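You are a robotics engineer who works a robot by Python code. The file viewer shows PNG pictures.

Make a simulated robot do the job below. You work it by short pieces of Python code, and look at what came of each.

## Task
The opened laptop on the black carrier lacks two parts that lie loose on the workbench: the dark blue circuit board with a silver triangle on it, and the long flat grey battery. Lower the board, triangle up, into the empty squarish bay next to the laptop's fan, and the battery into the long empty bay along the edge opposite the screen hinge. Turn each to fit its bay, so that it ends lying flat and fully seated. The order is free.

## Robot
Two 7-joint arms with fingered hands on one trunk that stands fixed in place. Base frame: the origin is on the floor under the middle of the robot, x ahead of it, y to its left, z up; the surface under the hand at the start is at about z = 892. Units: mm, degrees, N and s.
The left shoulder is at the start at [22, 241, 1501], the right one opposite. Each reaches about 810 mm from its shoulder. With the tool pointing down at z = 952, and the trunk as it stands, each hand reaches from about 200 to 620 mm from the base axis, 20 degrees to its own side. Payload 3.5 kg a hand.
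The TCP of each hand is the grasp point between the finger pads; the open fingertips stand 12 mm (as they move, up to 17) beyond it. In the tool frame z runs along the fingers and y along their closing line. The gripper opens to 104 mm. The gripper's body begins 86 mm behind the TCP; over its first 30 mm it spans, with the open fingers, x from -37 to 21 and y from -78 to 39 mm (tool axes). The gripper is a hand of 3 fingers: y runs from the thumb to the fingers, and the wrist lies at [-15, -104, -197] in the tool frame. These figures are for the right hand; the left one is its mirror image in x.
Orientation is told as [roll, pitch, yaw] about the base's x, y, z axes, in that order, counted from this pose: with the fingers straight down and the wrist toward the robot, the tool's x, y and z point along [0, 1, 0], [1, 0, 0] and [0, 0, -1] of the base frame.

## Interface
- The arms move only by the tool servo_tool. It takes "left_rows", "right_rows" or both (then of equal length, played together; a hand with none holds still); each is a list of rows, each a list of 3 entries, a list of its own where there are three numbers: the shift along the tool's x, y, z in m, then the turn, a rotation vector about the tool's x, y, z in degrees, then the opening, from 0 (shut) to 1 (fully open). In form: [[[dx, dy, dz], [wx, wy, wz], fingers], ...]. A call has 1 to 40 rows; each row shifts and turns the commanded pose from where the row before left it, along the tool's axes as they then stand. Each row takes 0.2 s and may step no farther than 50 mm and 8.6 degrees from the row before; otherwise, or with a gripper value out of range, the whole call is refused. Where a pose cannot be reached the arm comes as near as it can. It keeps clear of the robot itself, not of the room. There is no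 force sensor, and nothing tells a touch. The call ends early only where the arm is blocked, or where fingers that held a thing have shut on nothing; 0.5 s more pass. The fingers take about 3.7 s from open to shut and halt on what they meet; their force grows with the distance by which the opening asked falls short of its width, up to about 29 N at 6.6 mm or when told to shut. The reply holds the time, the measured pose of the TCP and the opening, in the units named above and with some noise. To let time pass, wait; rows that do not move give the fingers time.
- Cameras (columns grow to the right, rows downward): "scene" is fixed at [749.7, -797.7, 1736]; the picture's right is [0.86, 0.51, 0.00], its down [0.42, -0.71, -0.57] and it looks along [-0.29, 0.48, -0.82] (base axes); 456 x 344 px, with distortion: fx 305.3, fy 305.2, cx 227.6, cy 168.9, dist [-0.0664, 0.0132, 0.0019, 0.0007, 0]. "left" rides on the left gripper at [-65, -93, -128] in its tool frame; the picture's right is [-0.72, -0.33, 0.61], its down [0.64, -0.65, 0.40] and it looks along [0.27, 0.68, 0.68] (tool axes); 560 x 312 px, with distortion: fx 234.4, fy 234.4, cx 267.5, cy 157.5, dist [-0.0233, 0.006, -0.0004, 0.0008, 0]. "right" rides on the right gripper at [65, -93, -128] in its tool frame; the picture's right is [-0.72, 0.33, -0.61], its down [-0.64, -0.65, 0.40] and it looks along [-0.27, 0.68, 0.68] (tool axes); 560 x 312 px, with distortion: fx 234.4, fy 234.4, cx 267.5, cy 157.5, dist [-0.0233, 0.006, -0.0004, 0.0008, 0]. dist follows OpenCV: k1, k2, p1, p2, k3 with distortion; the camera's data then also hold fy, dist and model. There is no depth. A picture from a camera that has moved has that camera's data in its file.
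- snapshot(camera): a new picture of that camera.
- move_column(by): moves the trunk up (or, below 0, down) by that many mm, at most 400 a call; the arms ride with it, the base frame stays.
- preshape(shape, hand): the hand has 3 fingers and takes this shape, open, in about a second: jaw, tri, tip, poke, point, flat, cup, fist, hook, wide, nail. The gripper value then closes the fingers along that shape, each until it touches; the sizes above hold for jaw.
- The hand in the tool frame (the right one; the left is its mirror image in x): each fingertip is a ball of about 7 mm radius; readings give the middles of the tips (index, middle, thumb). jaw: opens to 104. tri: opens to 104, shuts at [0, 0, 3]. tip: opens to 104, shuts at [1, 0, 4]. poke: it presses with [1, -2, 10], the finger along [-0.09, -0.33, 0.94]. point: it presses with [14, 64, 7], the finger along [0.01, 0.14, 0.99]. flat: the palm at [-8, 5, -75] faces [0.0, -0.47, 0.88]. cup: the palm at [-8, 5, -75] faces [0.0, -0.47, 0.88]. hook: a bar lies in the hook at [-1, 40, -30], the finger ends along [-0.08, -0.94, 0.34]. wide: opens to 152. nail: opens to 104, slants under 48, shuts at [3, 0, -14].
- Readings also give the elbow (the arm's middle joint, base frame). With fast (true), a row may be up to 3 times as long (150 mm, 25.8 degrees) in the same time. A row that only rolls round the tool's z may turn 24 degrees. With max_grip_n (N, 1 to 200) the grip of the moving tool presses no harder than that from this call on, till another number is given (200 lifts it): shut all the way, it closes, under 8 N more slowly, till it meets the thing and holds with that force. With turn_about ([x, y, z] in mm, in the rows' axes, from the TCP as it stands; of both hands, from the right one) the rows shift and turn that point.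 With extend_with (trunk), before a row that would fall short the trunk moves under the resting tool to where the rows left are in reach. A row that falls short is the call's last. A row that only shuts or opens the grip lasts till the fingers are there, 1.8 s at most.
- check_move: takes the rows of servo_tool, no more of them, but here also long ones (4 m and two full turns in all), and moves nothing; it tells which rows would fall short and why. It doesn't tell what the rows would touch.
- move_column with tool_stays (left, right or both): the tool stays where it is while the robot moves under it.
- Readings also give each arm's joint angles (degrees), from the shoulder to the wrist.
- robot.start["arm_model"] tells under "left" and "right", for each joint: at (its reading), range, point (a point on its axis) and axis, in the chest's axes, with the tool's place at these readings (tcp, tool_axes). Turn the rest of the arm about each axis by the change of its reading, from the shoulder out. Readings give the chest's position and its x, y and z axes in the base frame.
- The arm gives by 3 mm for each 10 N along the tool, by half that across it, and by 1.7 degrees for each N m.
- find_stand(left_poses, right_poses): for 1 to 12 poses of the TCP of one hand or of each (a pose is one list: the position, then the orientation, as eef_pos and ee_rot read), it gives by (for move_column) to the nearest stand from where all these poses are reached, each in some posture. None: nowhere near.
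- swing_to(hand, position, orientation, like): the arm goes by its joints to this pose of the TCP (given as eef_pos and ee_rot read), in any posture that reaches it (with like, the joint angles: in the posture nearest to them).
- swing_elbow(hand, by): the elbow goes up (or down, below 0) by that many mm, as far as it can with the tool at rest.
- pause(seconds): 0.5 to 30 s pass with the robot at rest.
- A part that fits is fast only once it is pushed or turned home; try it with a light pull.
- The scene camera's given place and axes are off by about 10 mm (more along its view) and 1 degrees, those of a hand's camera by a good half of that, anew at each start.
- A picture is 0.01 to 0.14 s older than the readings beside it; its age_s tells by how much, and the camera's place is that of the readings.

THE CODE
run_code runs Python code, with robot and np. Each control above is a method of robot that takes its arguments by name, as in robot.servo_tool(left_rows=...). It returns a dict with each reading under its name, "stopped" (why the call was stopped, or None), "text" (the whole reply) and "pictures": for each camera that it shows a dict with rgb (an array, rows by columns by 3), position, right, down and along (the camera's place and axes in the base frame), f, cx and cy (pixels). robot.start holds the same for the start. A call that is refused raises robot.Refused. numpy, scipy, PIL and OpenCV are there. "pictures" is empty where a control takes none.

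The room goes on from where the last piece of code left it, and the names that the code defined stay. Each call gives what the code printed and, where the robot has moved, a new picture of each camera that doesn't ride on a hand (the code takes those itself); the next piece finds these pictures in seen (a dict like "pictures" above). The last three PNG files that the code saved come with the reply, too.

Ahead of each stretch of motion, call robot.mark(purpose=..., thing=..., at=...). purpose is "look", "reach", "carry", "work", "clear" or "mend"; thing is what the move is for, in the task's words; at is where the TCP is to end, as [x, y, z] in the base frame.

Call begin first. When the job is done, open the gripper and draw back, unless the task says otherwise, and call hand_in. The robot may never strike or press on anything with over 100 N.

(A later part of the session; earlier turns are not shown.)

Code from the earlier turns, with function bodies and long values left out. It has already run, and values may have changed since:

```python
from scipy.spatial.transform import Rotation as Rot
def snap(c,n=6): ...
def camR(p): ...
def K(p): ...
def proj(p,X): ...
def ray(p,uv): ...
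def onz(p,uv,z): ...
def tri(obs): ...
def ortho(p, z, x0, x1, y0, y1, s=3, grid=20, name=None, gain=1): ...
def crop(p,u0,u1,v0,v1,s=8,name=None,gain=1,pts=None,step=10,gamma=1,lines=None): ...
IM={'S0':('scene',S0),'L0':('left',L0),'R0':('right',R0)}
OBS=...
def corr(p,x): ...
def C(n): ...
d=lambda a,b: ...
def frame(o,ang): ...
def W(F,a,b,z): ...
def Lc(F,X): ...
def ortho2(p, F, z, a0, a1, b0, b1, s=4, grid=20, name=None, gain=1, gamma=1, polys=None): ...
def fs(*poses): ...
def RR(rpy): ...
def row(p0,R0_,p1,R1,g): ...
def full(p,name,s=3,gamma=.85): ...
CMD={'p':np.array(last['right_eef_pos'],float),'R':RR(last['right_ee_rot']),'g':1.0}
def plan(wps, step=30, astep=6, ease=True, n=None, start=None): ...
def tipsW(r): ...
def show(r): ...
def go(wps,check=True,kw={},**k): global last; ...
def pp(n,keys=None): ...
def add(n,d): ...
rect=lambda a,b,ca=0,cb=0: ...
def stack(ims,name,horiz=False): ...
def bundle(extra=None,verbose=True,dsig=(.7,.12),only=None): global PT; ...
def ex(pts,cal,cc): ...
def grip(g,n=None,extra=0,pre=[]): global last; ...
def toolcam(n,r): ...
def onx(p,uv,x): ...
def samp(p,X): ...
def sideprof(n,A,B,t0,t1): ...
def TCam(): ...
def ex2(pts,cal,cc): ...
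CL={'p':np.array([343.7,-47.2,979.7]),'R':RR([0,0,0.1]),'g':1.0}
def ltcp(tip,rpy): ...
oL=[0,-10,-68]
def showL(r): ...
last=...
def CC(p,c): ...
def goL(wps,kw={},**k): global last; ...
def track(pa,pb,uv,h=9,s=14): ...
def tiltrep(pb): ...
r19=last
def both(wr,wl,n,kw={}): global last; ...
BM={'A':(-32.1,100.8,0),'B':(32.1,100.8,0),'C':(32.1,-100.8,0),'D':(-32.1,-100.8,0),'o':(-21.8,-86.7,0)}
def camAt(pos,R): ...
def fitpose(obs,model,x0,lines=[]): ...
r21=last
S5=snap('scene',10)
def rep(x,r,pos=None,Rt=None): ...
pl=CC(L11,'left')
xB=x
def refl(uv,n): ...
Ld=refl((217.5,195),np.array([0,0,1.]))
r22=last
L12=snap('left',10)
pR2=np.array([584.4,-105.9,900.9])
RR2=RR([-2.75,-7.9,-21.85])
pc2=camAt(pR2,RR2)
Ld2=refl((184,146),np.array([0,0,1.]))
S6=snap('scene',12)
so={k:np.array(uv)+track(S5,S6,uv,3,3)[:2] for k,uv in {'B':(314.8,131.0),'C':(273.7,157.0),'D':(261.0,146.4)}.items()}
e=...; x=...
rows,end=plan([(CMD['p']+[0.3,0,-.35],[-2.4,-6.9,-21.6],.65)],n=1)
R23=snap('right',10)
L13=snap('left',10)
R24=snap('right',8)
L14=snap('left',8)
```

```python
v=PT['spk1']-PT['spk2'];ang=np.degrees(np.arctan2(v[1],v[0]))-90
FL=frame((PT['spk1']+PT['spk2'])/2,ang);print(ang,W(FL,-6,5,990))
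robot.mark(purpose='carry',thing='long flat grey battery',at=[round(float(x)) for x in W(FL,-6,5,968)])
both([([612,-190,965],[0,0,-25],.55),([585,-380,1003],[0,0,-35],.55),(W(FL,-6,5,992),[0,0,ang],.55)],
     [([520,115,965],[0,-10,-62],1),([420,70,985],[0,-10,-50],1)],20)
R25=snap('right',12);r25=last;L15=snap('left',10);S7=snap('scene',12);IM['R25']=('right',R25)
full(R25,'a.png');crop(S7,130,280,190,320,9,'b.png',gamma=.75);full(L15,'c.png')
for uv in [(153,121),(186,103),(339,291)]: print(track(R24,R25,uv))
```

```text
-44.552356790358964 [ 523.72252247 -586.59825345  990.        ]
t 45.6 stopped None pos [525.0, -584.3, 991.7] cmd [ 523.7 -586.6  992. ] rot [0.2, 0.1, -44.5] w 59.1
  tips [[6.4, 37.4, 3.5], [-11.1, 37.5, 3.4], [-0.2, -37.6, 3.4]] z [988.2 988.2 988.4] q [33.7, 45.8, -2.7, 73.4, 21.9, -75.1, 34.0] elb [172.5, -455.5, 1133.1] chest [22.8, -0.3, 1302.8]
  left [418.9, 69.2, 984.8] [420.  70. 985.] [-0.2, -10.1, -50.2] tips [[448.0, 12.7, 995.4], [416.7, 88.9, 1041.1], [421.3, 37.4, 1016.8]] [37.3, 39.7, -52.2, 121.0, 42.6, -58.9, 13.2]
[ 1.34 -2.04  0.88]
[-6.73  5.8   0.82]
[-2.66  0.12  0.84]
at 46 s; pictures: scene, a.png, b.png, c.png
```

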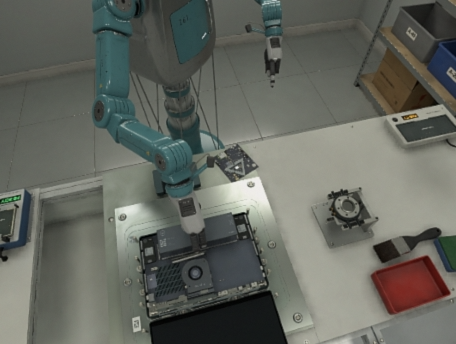

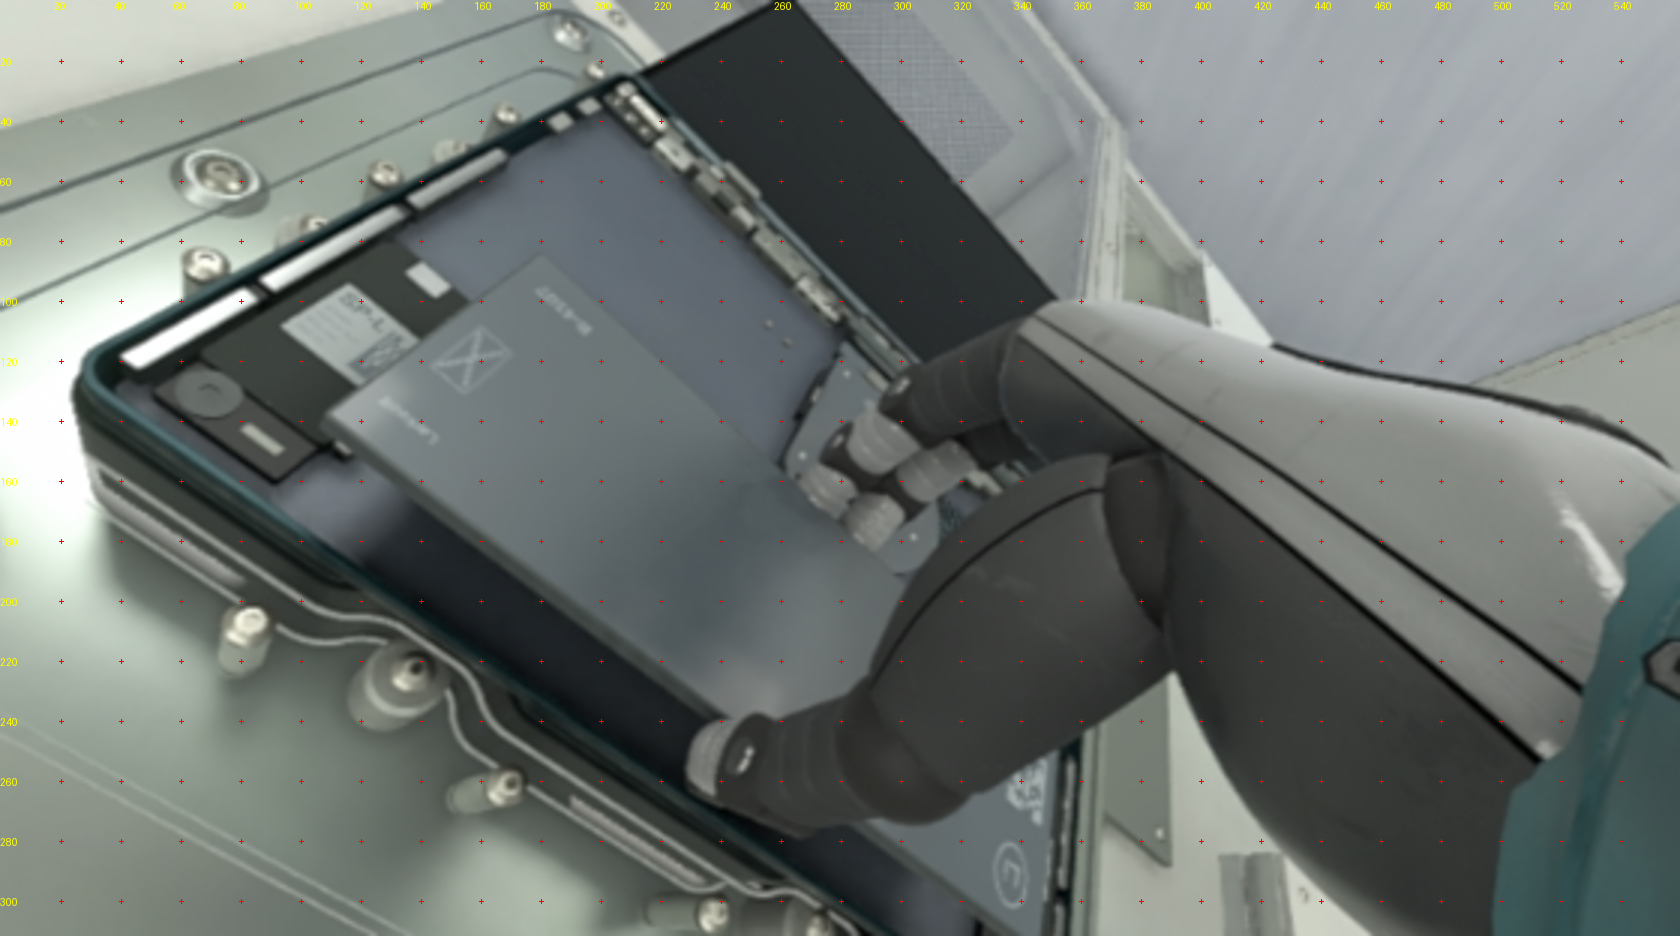

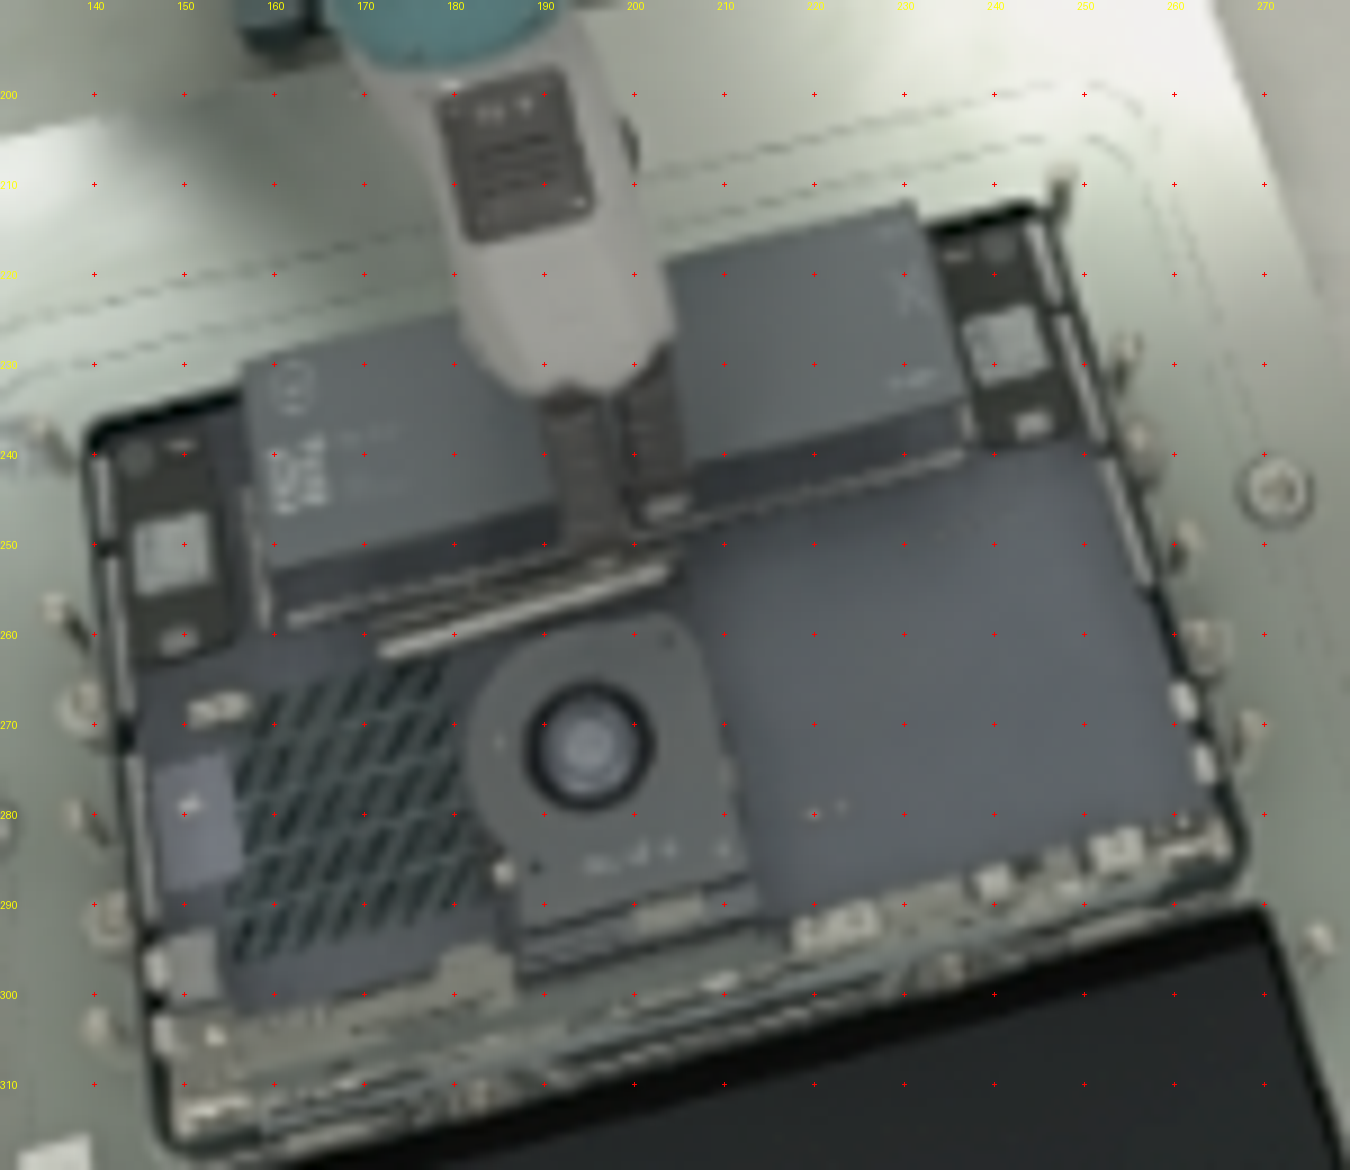

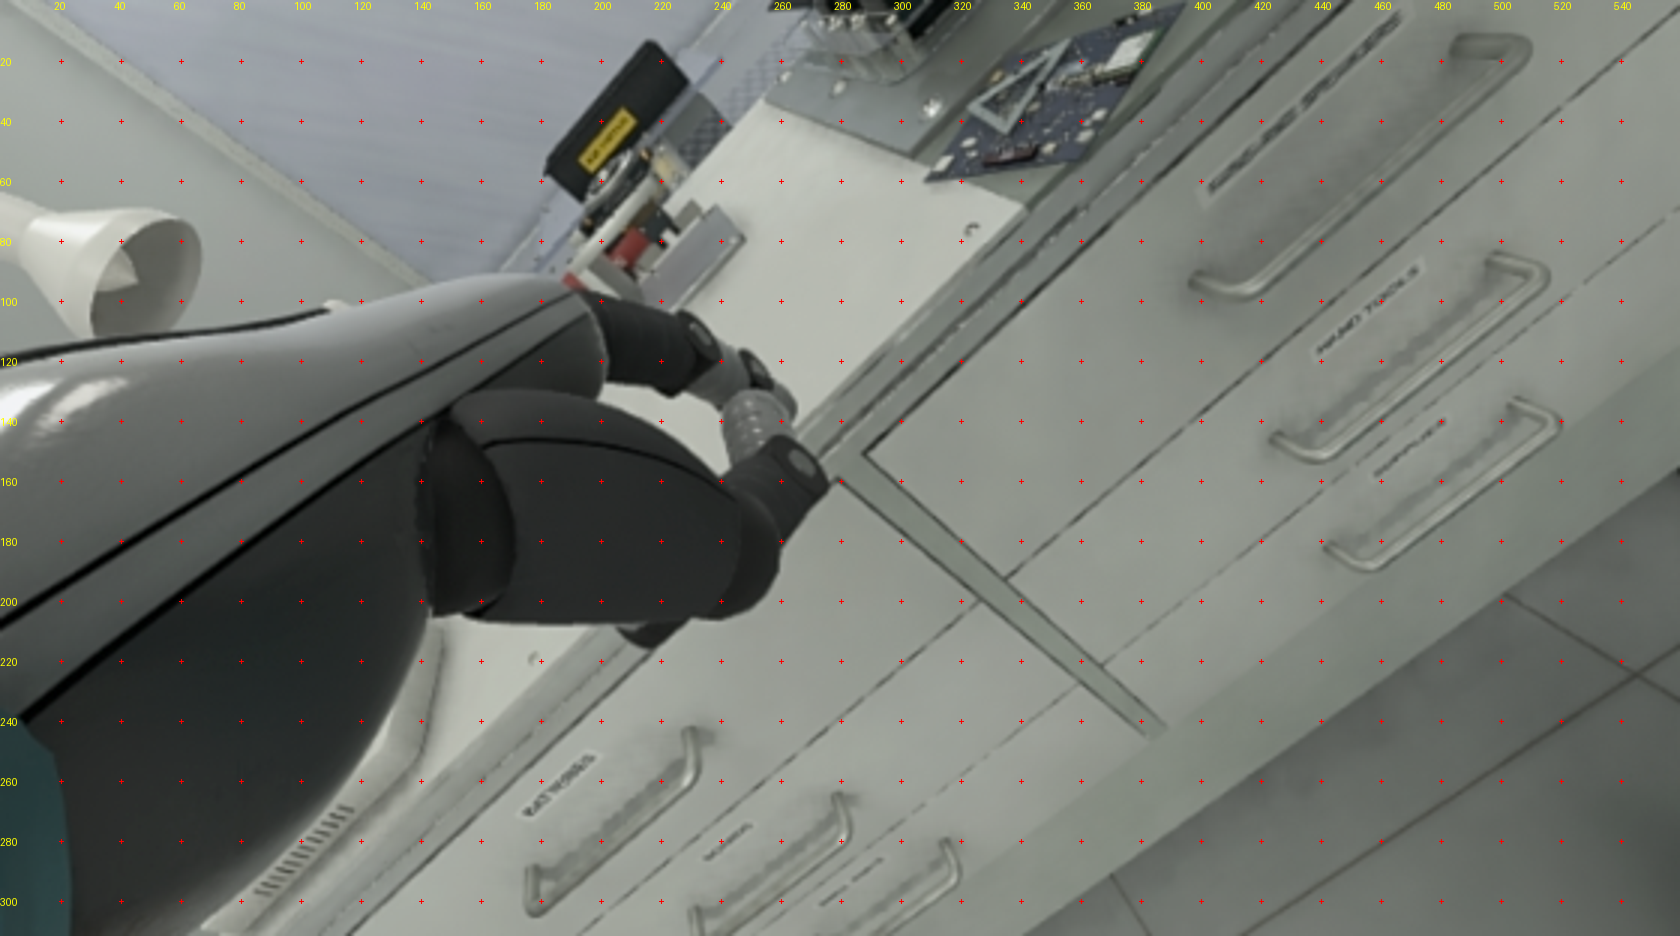

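```python
crop(R25,15,190,60,190,8,'a.png',gamma=.7)
crop(R25,140,320,15,190,7,'b.png',gamma=.7)
crop(R25,260,380,230,312,10,'c.png',gamma=.6)
```

```text
at 46 s; pictures: a.png, b.png, c.png
```

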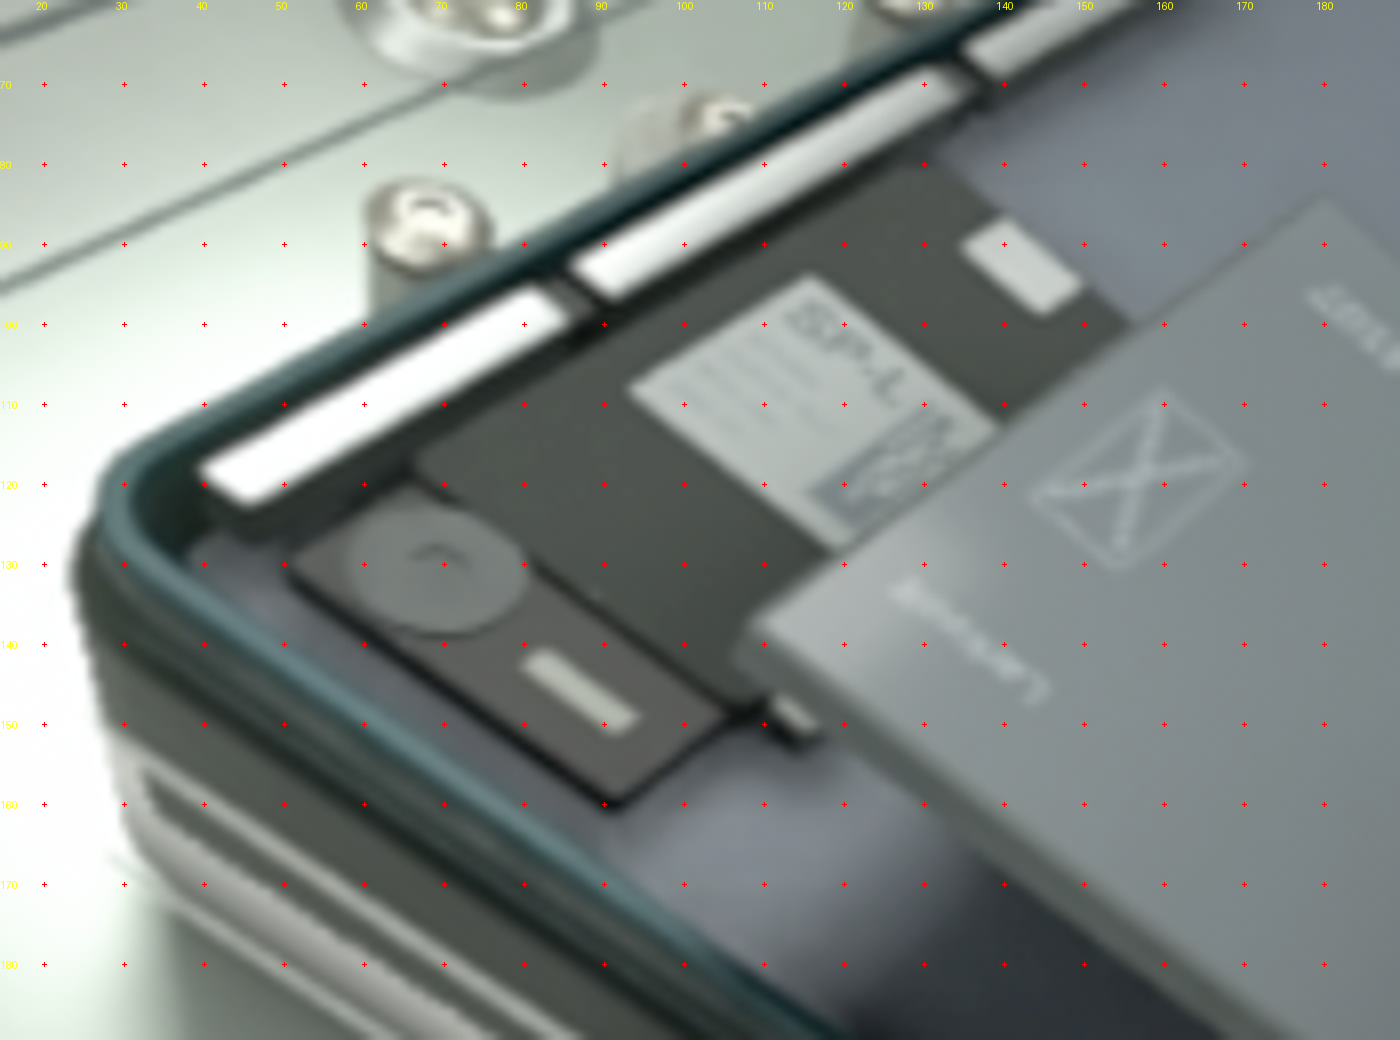

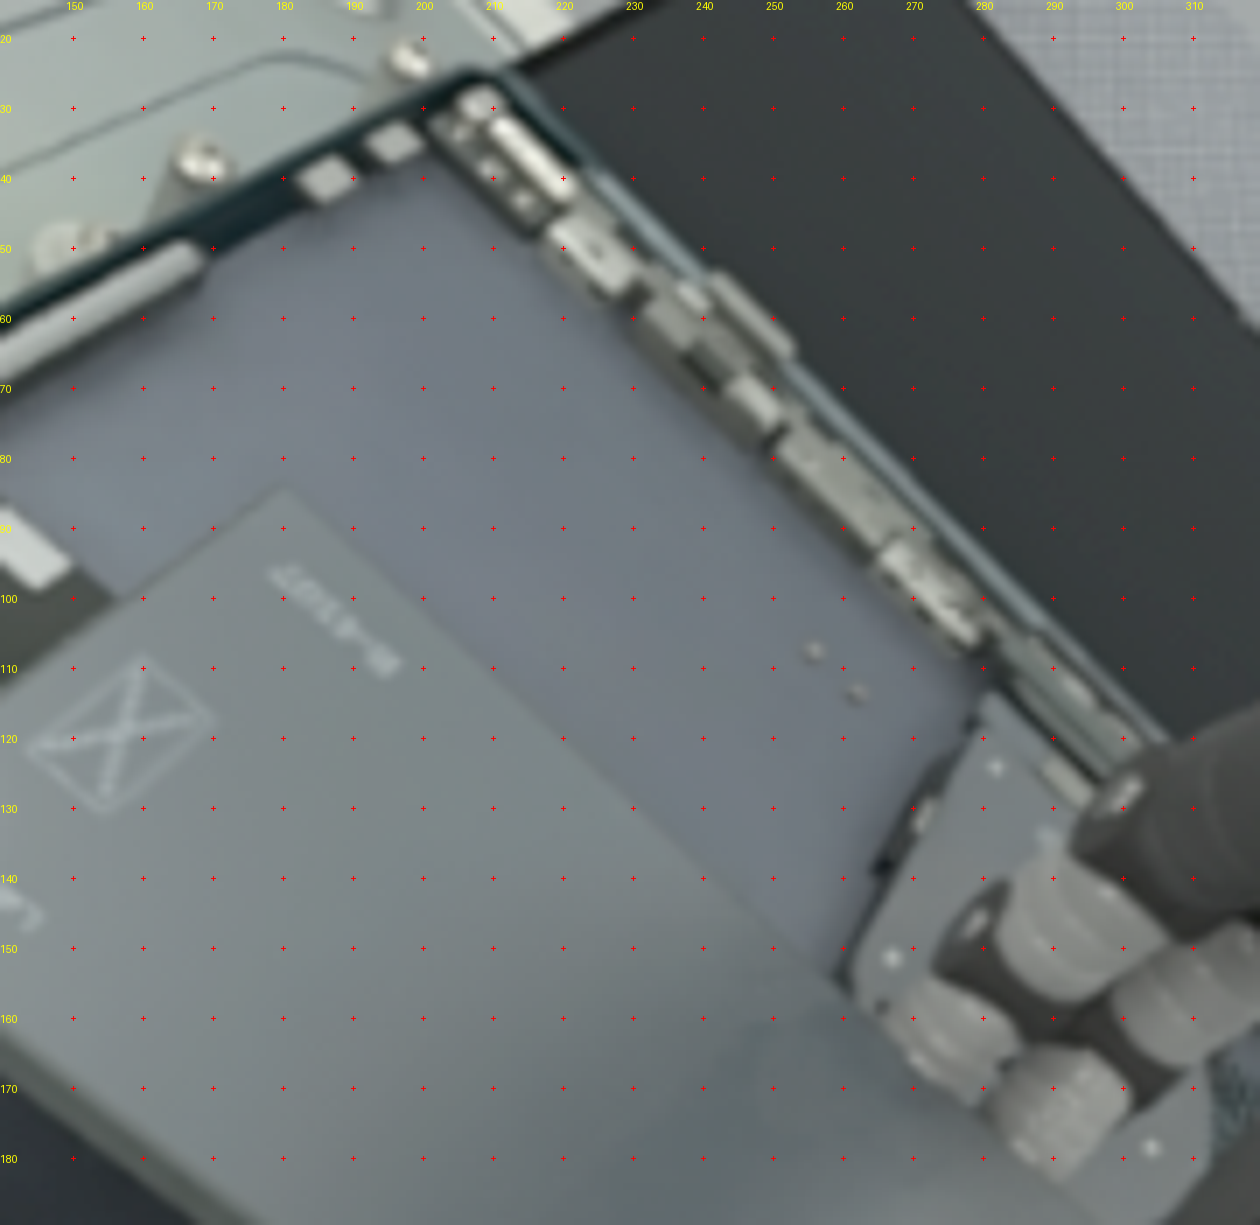

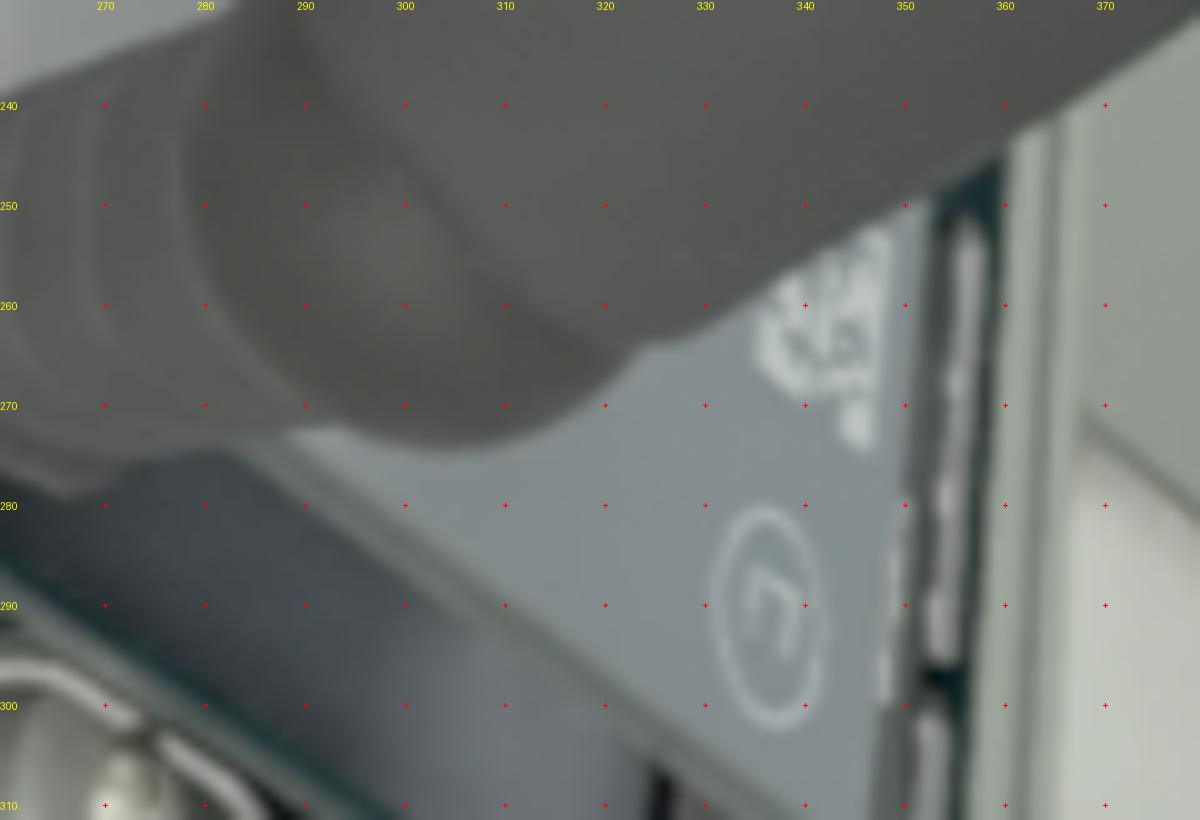

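```python
IM['S7']=('scene',S7)
add('R25',{'spk1':(117.3,110.9),'sw':(142.2,92.7),'sc':(69.0,130.6),'sb':(87.0,145.8),'p1':(186.3,40.0),'p2':(195.8,35.0),'d1':(255.8,107.4),'d2':(261.8,113.6),'fs':(281.8,124.0),'f2':(304.0,178.3),'hb':(224.3,50.8),'g1':(86.2,96.6),'g2':(353.3,297.3),'scr3':(73.5,57.5),'lc1':(92.7,108.0),'lc2':(115.6,93.3),
           'kA':(108.0,137.0),'kB':(179.8,84.2),'ko':(336.4,291.2),'kx':(157.2,119.2)})
add('S0',{'sw':(244.2,236.5),'sc':(240.5,217.0),'sb':(235.8,217.8),'p1':(261.1,267.3),'p2':(263.3,274.4),'d1':(223.0,279.0),'d2':(219.9,279.9),'fs':(209.8,283.9),'f2':(185.0,272.0),'hb':(253.6,283.9),'g1':(247.3,223.9),'g2':(141.5,250.4),'scr3':(271.4,243.8),'lc1':(244.0,223.0),'lc2':(246.2,230.8)})
add('R0',{'p1':(306.4,161.0),'p2':(310.6,160.1),'g1':(275.0,161.4),'g2':(316.9,288.8),'sb':(270.5,171.8),'lc1':(274.8,164.2),'lc2':(282.2,164.0)})
add('S7',{'kA':(231.0,211.7),'kB':(236.7,234.0),'kC':(159.6,252.8),'kD':(156.3,229.6),'ko':(161.7,232.6)})
PT['kC']=onz(C('S7'),(159.6,252.8),991)[0];PT['kD']=onz(C('S7'),(156.3,229.6),991)[0];PT['kx']=onz(C('R25'),(157.2,119.2),993)[0]
for k in ['pin2','qr','chip']: OBS.pop(k,None);PT.pop(k,None)
import itertools
def rigid(pts,pre,model,keys,sig=.25):
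    A=np.array([model[k] for k in keys],float);B=np.array([pts[pre+k] for k in keys])
    Rm,_=Rot.align_vectors(B-B.mean(0),A-A.mean(0));t=B.mean(0)-Rm.apply(A.mean(0))
    return ((Rm.apply(A)+t-B)/sig).ravel(),Rm,t
def ex3(pts,cal,cc):
    return np.r_[ex2(pts,cal,cc),rigid(pts,'k',BM,'ABCDox')[0],(pts['spk1'][2]-pts['spk2'][2])/.2,(pts['g1'][2]-pts['g2'][2])/.3]
import time;t0=time.time()
bundle(ex3,only=['spk1','spk2','sw','sc','sb','p1','p2','d1','d2','fs','f2','hb','g1','g2','scr3','scr2','lc1','lc2','kA','kB','kC','kD','ko','kx','dot','mat'],dsig=(1,.12));print(time.time()-t0)
v=PT['spk1']-PT['spk2'];ang=np.degrees(np.arctan2(v[1],v[0]))-90;v=PT['g1']-PT['g2'];print(ang,np.degrees(np.arctan2(v[1],v[0]))-90)
FL=frame((PT['spk1']+PT['spk2'])/2,ang)
_,Rk,tk=rigid(PT,'k',BM,'ABCDox');print(Lc(FL,tk),Rk.as_euler('xyz',degrees=True))
```

```text
cost 79.00735425210969
scene [-3.24  2.73 -0.45  0.84 -0.1  -0.53] [3.49 3.45 1.85 0.21 0.21 0.16]
left [0.25 0.33 0.95 0.27 0.05 0.79] [1.66 1.5  1.42 0.18 0.18 0.18]
right [-0.83 -1.21 -1.77  0.51 -0.25 -0.03] [0.63 0.65 1.09 0.14 0.13 0.12]
L0 [-0.16 -0.26  1.17 -0.    0.07 -0.03]
R0 [ 0.56  0.23  0.81  0.06 -0.02  0.07]
R1 [ 0.26 -0.06 -0.22 -0.03 -0.02 -0.04]
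L1 [ 0.17  0.28 -1.08  0.03 -0.06  0.08]
R2 [ 0.13  0.54 -0.61  0.02 -0.01  0.01]
R3 [ 0.03 -0.04 -0.32 -0.01 -0.04 -0.02]
R4 [ 0.32  0.06  1.59  0.05  0.02 -0.02]
R8 [-0.91  0.14 -0.22 -0.05  0.   -0.01]
R11 [-0.02 -0.65 -0.38 -0.02  0.01  0.03]
R13 [-0.  0.  0.  0. -0. -0.]
R25 [-0.49 -0.3  -0.4   0.01  0.04 -0.02]
mat [ 462.2 -195.2  891.1] [1.  0.8 1.3] {'L0': [-0.0, -0.0], 'R0': [0.2, -0.3], 'R1': [0.4, -0.1], 'L1': [0.2, 0.1], 'R2': [-0.3, 0.1]}
spk1 [ 612.6 -503.9  955.4] [1.1 1.  1.3] {'S0': [0.0, -0.1], 'R0': [-0.1, -0.3], 'R25': [0.1, 0.0]}
spk2 [ 435.3 -684.2  955.4] [1.2 1.2 1.3] {'S0': [-0.2, 0.0], 'R0': [-0.1, -0.1]}
scr2 [ 419.1 -491.3  901.9] [1.1 1.1 1.7] {'S0': [-0.0, 0.0], 'R0': [-0.0, -0.0]}
dot [ 482.1 -737.7  950. ] [1.3 1.3 1.6] {'S0': [-0.0, 0.0], 'R0': [-0.0, -0.0]}
sw [ 631.5 -522.   955.9] [1.2 1.  1.5] {'S0': [-0.1, 0.0], 'R25': [-0.0, -0.0]}
sc [ 595.1 -476.9  954.9] [1.1 1.  1.7] {'S0': [-0.1, 0.0], 'R25': [-0.0, -0.0]}
sb [ 584.9 -485.5  954.9] [1.  0.9 1.5] {'S0': [-0.1, -0.0], 'R0': [-0.1, 0.1], 'R25': [-0.0, -0.0]}
p1 [ 708.  -571.9  954. ] [1.3 1.2 1.4] {'S0': [-0.1, 0.0], 'R0': [0.1, -0.8], 'R25': [0.0, 0.2]}
p2 [ 721.  -584.8  953.8] [1.3 1.2 1.4] {'S0': [-0.1, 0.0], 'R0': [-0.1, -0.0], 'R25': [0.0, -0.0]}
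d1 [ 640.  -644.2  950.4] [1.3 1.2 1.4] {'S0': [0.4, -0.0], 'R25': [0.1, 0.1]}
d2 [ 633.1 -650.9  950. ] [1.2 1.2 1.4] {'S0': [-0.2, 0.0], 'R25': [-0.1, -0.1]}
fs [ 617.9 -672.7  955.7] [1.3 1.3 1.4] {'S0': [0.0, 0.0], 'R25': [0.0, 0.0]}
f2 [ 548.7 -679.8  955.3] [1.2 1.3 1.4] {'S0': [0.1, 0.0], 'R25': [0.0, 0.0]}
hb [ 710.8 -617.7  954.2] [1.3 1.3 1.4] {'S0': [-0.1, 0.0], 'R25': [-0.0, -0.0]}
g1 [ 621.2 -486.2  955.8] [1.1 1.  1.3] {'S0': [-0.2, 0.1], 'R0': [0.6, 0.0], 'R25': [-0.1, 0.0]}
g2 [ 419.3 -692.8  955.8] [1.1 1.2 1.3] {'S0': [0.3, 0.3], 'R0': [-0.2, 0.1], 'R25': [0.0, 0.0]}
scr3 [ 700.4 -482.8  902.5] [1.3 1.1 1.6] {'S0': [0.0, -0.0], 'R25': [0.0, 0.0]}
lc1 [ 612.6 -489.4  955.9] [1.2 1.  1.7] {'S0': [-0.2, 0.4], 'R0': [0.7, 0.4], 'R25': [-0.2, -0.0]}
lc2 [ 628.1 -504.   955. ] [1.2 1.  1.5] {'S0': [0.0, -0.2], 'R0': [-0.8, 0.2], 'R25': [0.1, -0.2]}
kA [ 572.4 -491.5  991.5] [1.  0.9 1.4] {'R25': [0.0, -0.0], 'S7': [-0.2, -0.0]}
kB [ 617.5 -537.3  990.2] [1.  1.  1.2] {'R25': [-0.0, -0.0], 'S7': [0.3, -0.1]}
ko [ 447.5 -631.5  988. ] [1.  0.9 1.2] {'R25': [-0.1, -0.1], 'S7': [0.4, -0.3]}
kx [ 586.3 -518.   990.8] [1.  1.  1.3] {'R25': [0.1, 0.1]}
kC [ 474.1 -678.8  986.7] [1.2 0.9 1.5] {'S7': [-0.3, 0.1]}
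kD [ 429.  -633.2  988. ] [1.1 1.  1.3] {'S7': [-0.2, -0.2]}
7.312419891357422
-44.51904957589525 -44.34367188759999
[ -6.66358325   5.82926544 989.11423381] [  0.99594224   1.09901477 -45.34281615]
at 46 s; pictures: none, as the robot has not moved
```

```python
FL=frame((PT['spk1']+PT['spk2'])/2,-44.42)
def prof(p,F,z,along,rng,span):
    o=[]
    for t in rng:
        s_=np.linspace(*span,80);X=[W(F,t,u,z) if along=='a' else W(F,u,t,z) for u in s_];o.append(samp(p,X).mean())
    return np.array(o)
def peak(p,F,z,along,rng,span):
    o=prof(p,F,z,along,rng,span);return round(rng[o.argmax()],2)
for z in [953,955]:
    print(z,'long rib S0',[peak(C('S0'),FL,z,'a',np.arange(22,32,.1),s) for s in[(-92,-76),(-60,0),(25,55),(60,100)]],'R0',peak(C('R0'),FL,z,'a',np.arange(18,36,.1),(60,100)))
    print('  left rib',[peak(C(n),FL,z,'b',np.arange(104,113,.1),(-20,20)) for n in['S0','R0']],'right rib',[peak(C(n),FL,z,'b',np.arange(-108,-97,.1),(-10,20)) for n in['S0','R0']],Lc(FL,onz(C('R25'),(113.4,148.8),z)[0]))
rng=np.arange(-52,-34,1.);print(rng)
for n,sp in [('R25',(100,135)),('R25',(20,60)),('R25',(-60,-30)),('S0',(60,100)),('S0',(-20,20)),('S0',(-90,-50)),('R0',(20,100))]: print(n,sp,np.round(prof(C(n),FL,955.5,'a',rng,sp)).astype(int))
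stack([ortho2(C(n),FL,954.5,-60,45,-160,160,4.5,10,gain=1.5) for n in['S0','R25']],'a.png')
ortho2(C('R25'),FL,954.5,-60,0,60,160,12,10,'b.png',gain=1.5,gamma=.8)
```

```text
953 long rib S0 [np.float64(27.3), np.float64(27.5), np.float64(28.4), np.float64(29.1)] R0 30.8
  left rib [np.float64(108.8), np.float64(109.1)] right rib [np.float64(-102.6), np.float64(-103.4)] [-23.09287638 109.23669176 953.        ]
955 long rib S0 [np.float64(28.0), np.float64(28.2), np.float64(29.1), np.float64(29.8)] R0 28.5
  left rib [np.float64(108.5), np.float64(108.5)] right rib [np.float64(-102.4), np.float64(-102.9)] [-24.00097527 108.81051423 955.        ]
[-52. -51. -50. -49. -48. -47. -46. -45. -44. -43. -42. -41. -40. -39.
 -38. -37. -36. -35.]
R25 (100, 135) [48 48 38 18 29 33 45 39 65 81 73 74 71 46 50 69 73 75]
R25 (20, 60) [43 38 30 33 26 32 31 24 13 12 13 15 17 20 21 22 23 23]
R25 (-60, -30) [53 63 75 45 48 45 26 15 17 18 20 21 24 29 31 31 32 33]
S0 (60, 100) [142 142 140 135 125 108  85  61  41  26  17  16  23  34  46  57  63  67]
S0 (-20, 20) [103 103 101  95  83  67  49  33  20  15  15  20  30  41  50  57  61  63]
S0 (-90, -50) [100  99  94  85  70  53  36  22  15  13  17  25  35  45  52  56  59  60]
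R0 (20, 100) [16 19 20 22 23 25 28 34 41 50 60 69 76 82 85 87 89 89]
at 46 s; pictures: a.png, b.png
```

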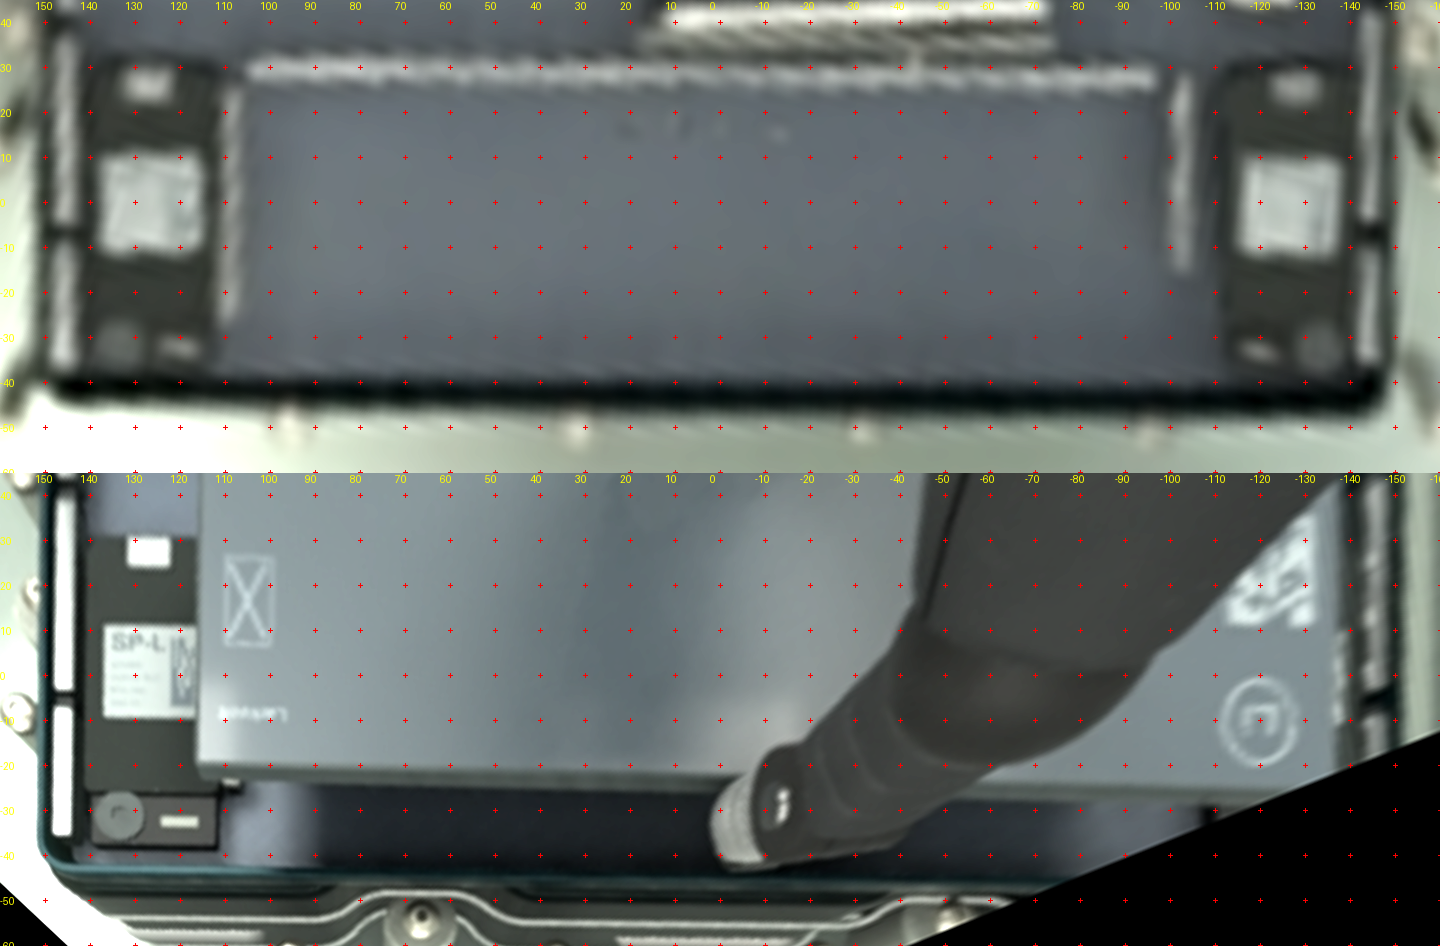

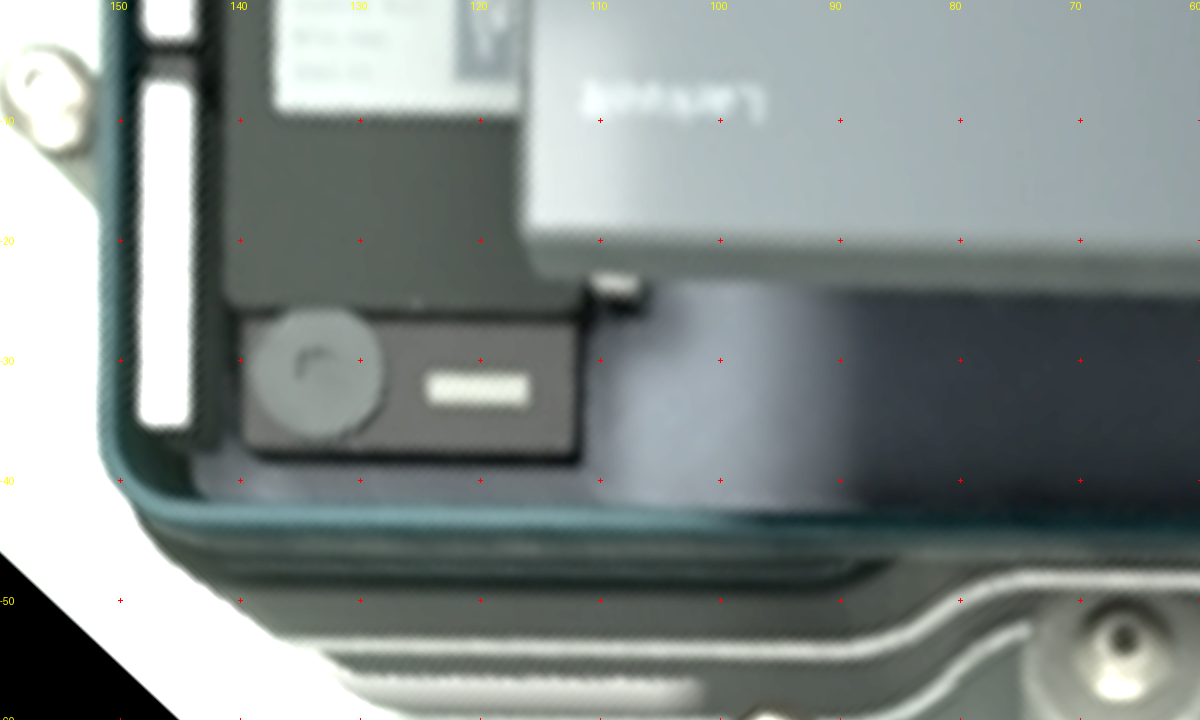

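```python
p=CMD['p']+W(FL,-1.35,-2.8,0)-W(FL,0,0,0);p[2]=967.5
robot.mark(purpose='carry',thing='long flat grey battery',at=[round(float(x)) for x in p])
go([(p,[-1.0,-0.5,-44.3],.55)],n=4)
R26=snap('right',12);r26=last;S8=snap('scene',12);IM['R26']=('right',R26);IM['S8']=('scene',S8)
crop(R26,15,380,15,312,4,'a.png',gamma=.7,step=20);crop(S8,130,280,190,320,9,'b.png',gamma=.75)
for k in ['kA','kB','ko','kx']: print(k,track(R25,R26,OBS[k]['R25'],7,8))
for k in ['kA','kB','kC','kD','ko']: print(k,track(S7,S8,OBS[k]['S7'],3,6))
```

```text
t 46.7 stopped None pos [519.7, -586.5, 969.1] cmd [ 520.8 -587.7  967.5] rot [-0.8, -0.4, -44.7] w 59.1
  tips [[6.4, 37.4, 3.5], [-11.1, 37.5, 3.4], [-0.2, -37.6, 3.4]] z [965.8 966.1 965.4] q [31.8, 44.9, -3.2, 72.0, 20.2, -72.1, 34.6] elb [167.1, -450.8, 1124.8] chest [22.3, 0.4, 1302.9]
kA [ 1.78 -1.01  0.83]
kB [-0.15 -0.22  0.74]
ko [-0.43  0.34  0.81]
kx [ 0.01 -0.38  0.93]
kA [0.98 2.92 0.73]
kB [0.08 0.11 0.8 ]
kC [0.28 1.86 0.91]
kD [-0.02  0.28  0.81]
ko [-0.41  1.98  0.69]
at 47 s; pictures: scene, a.png, b.png
```

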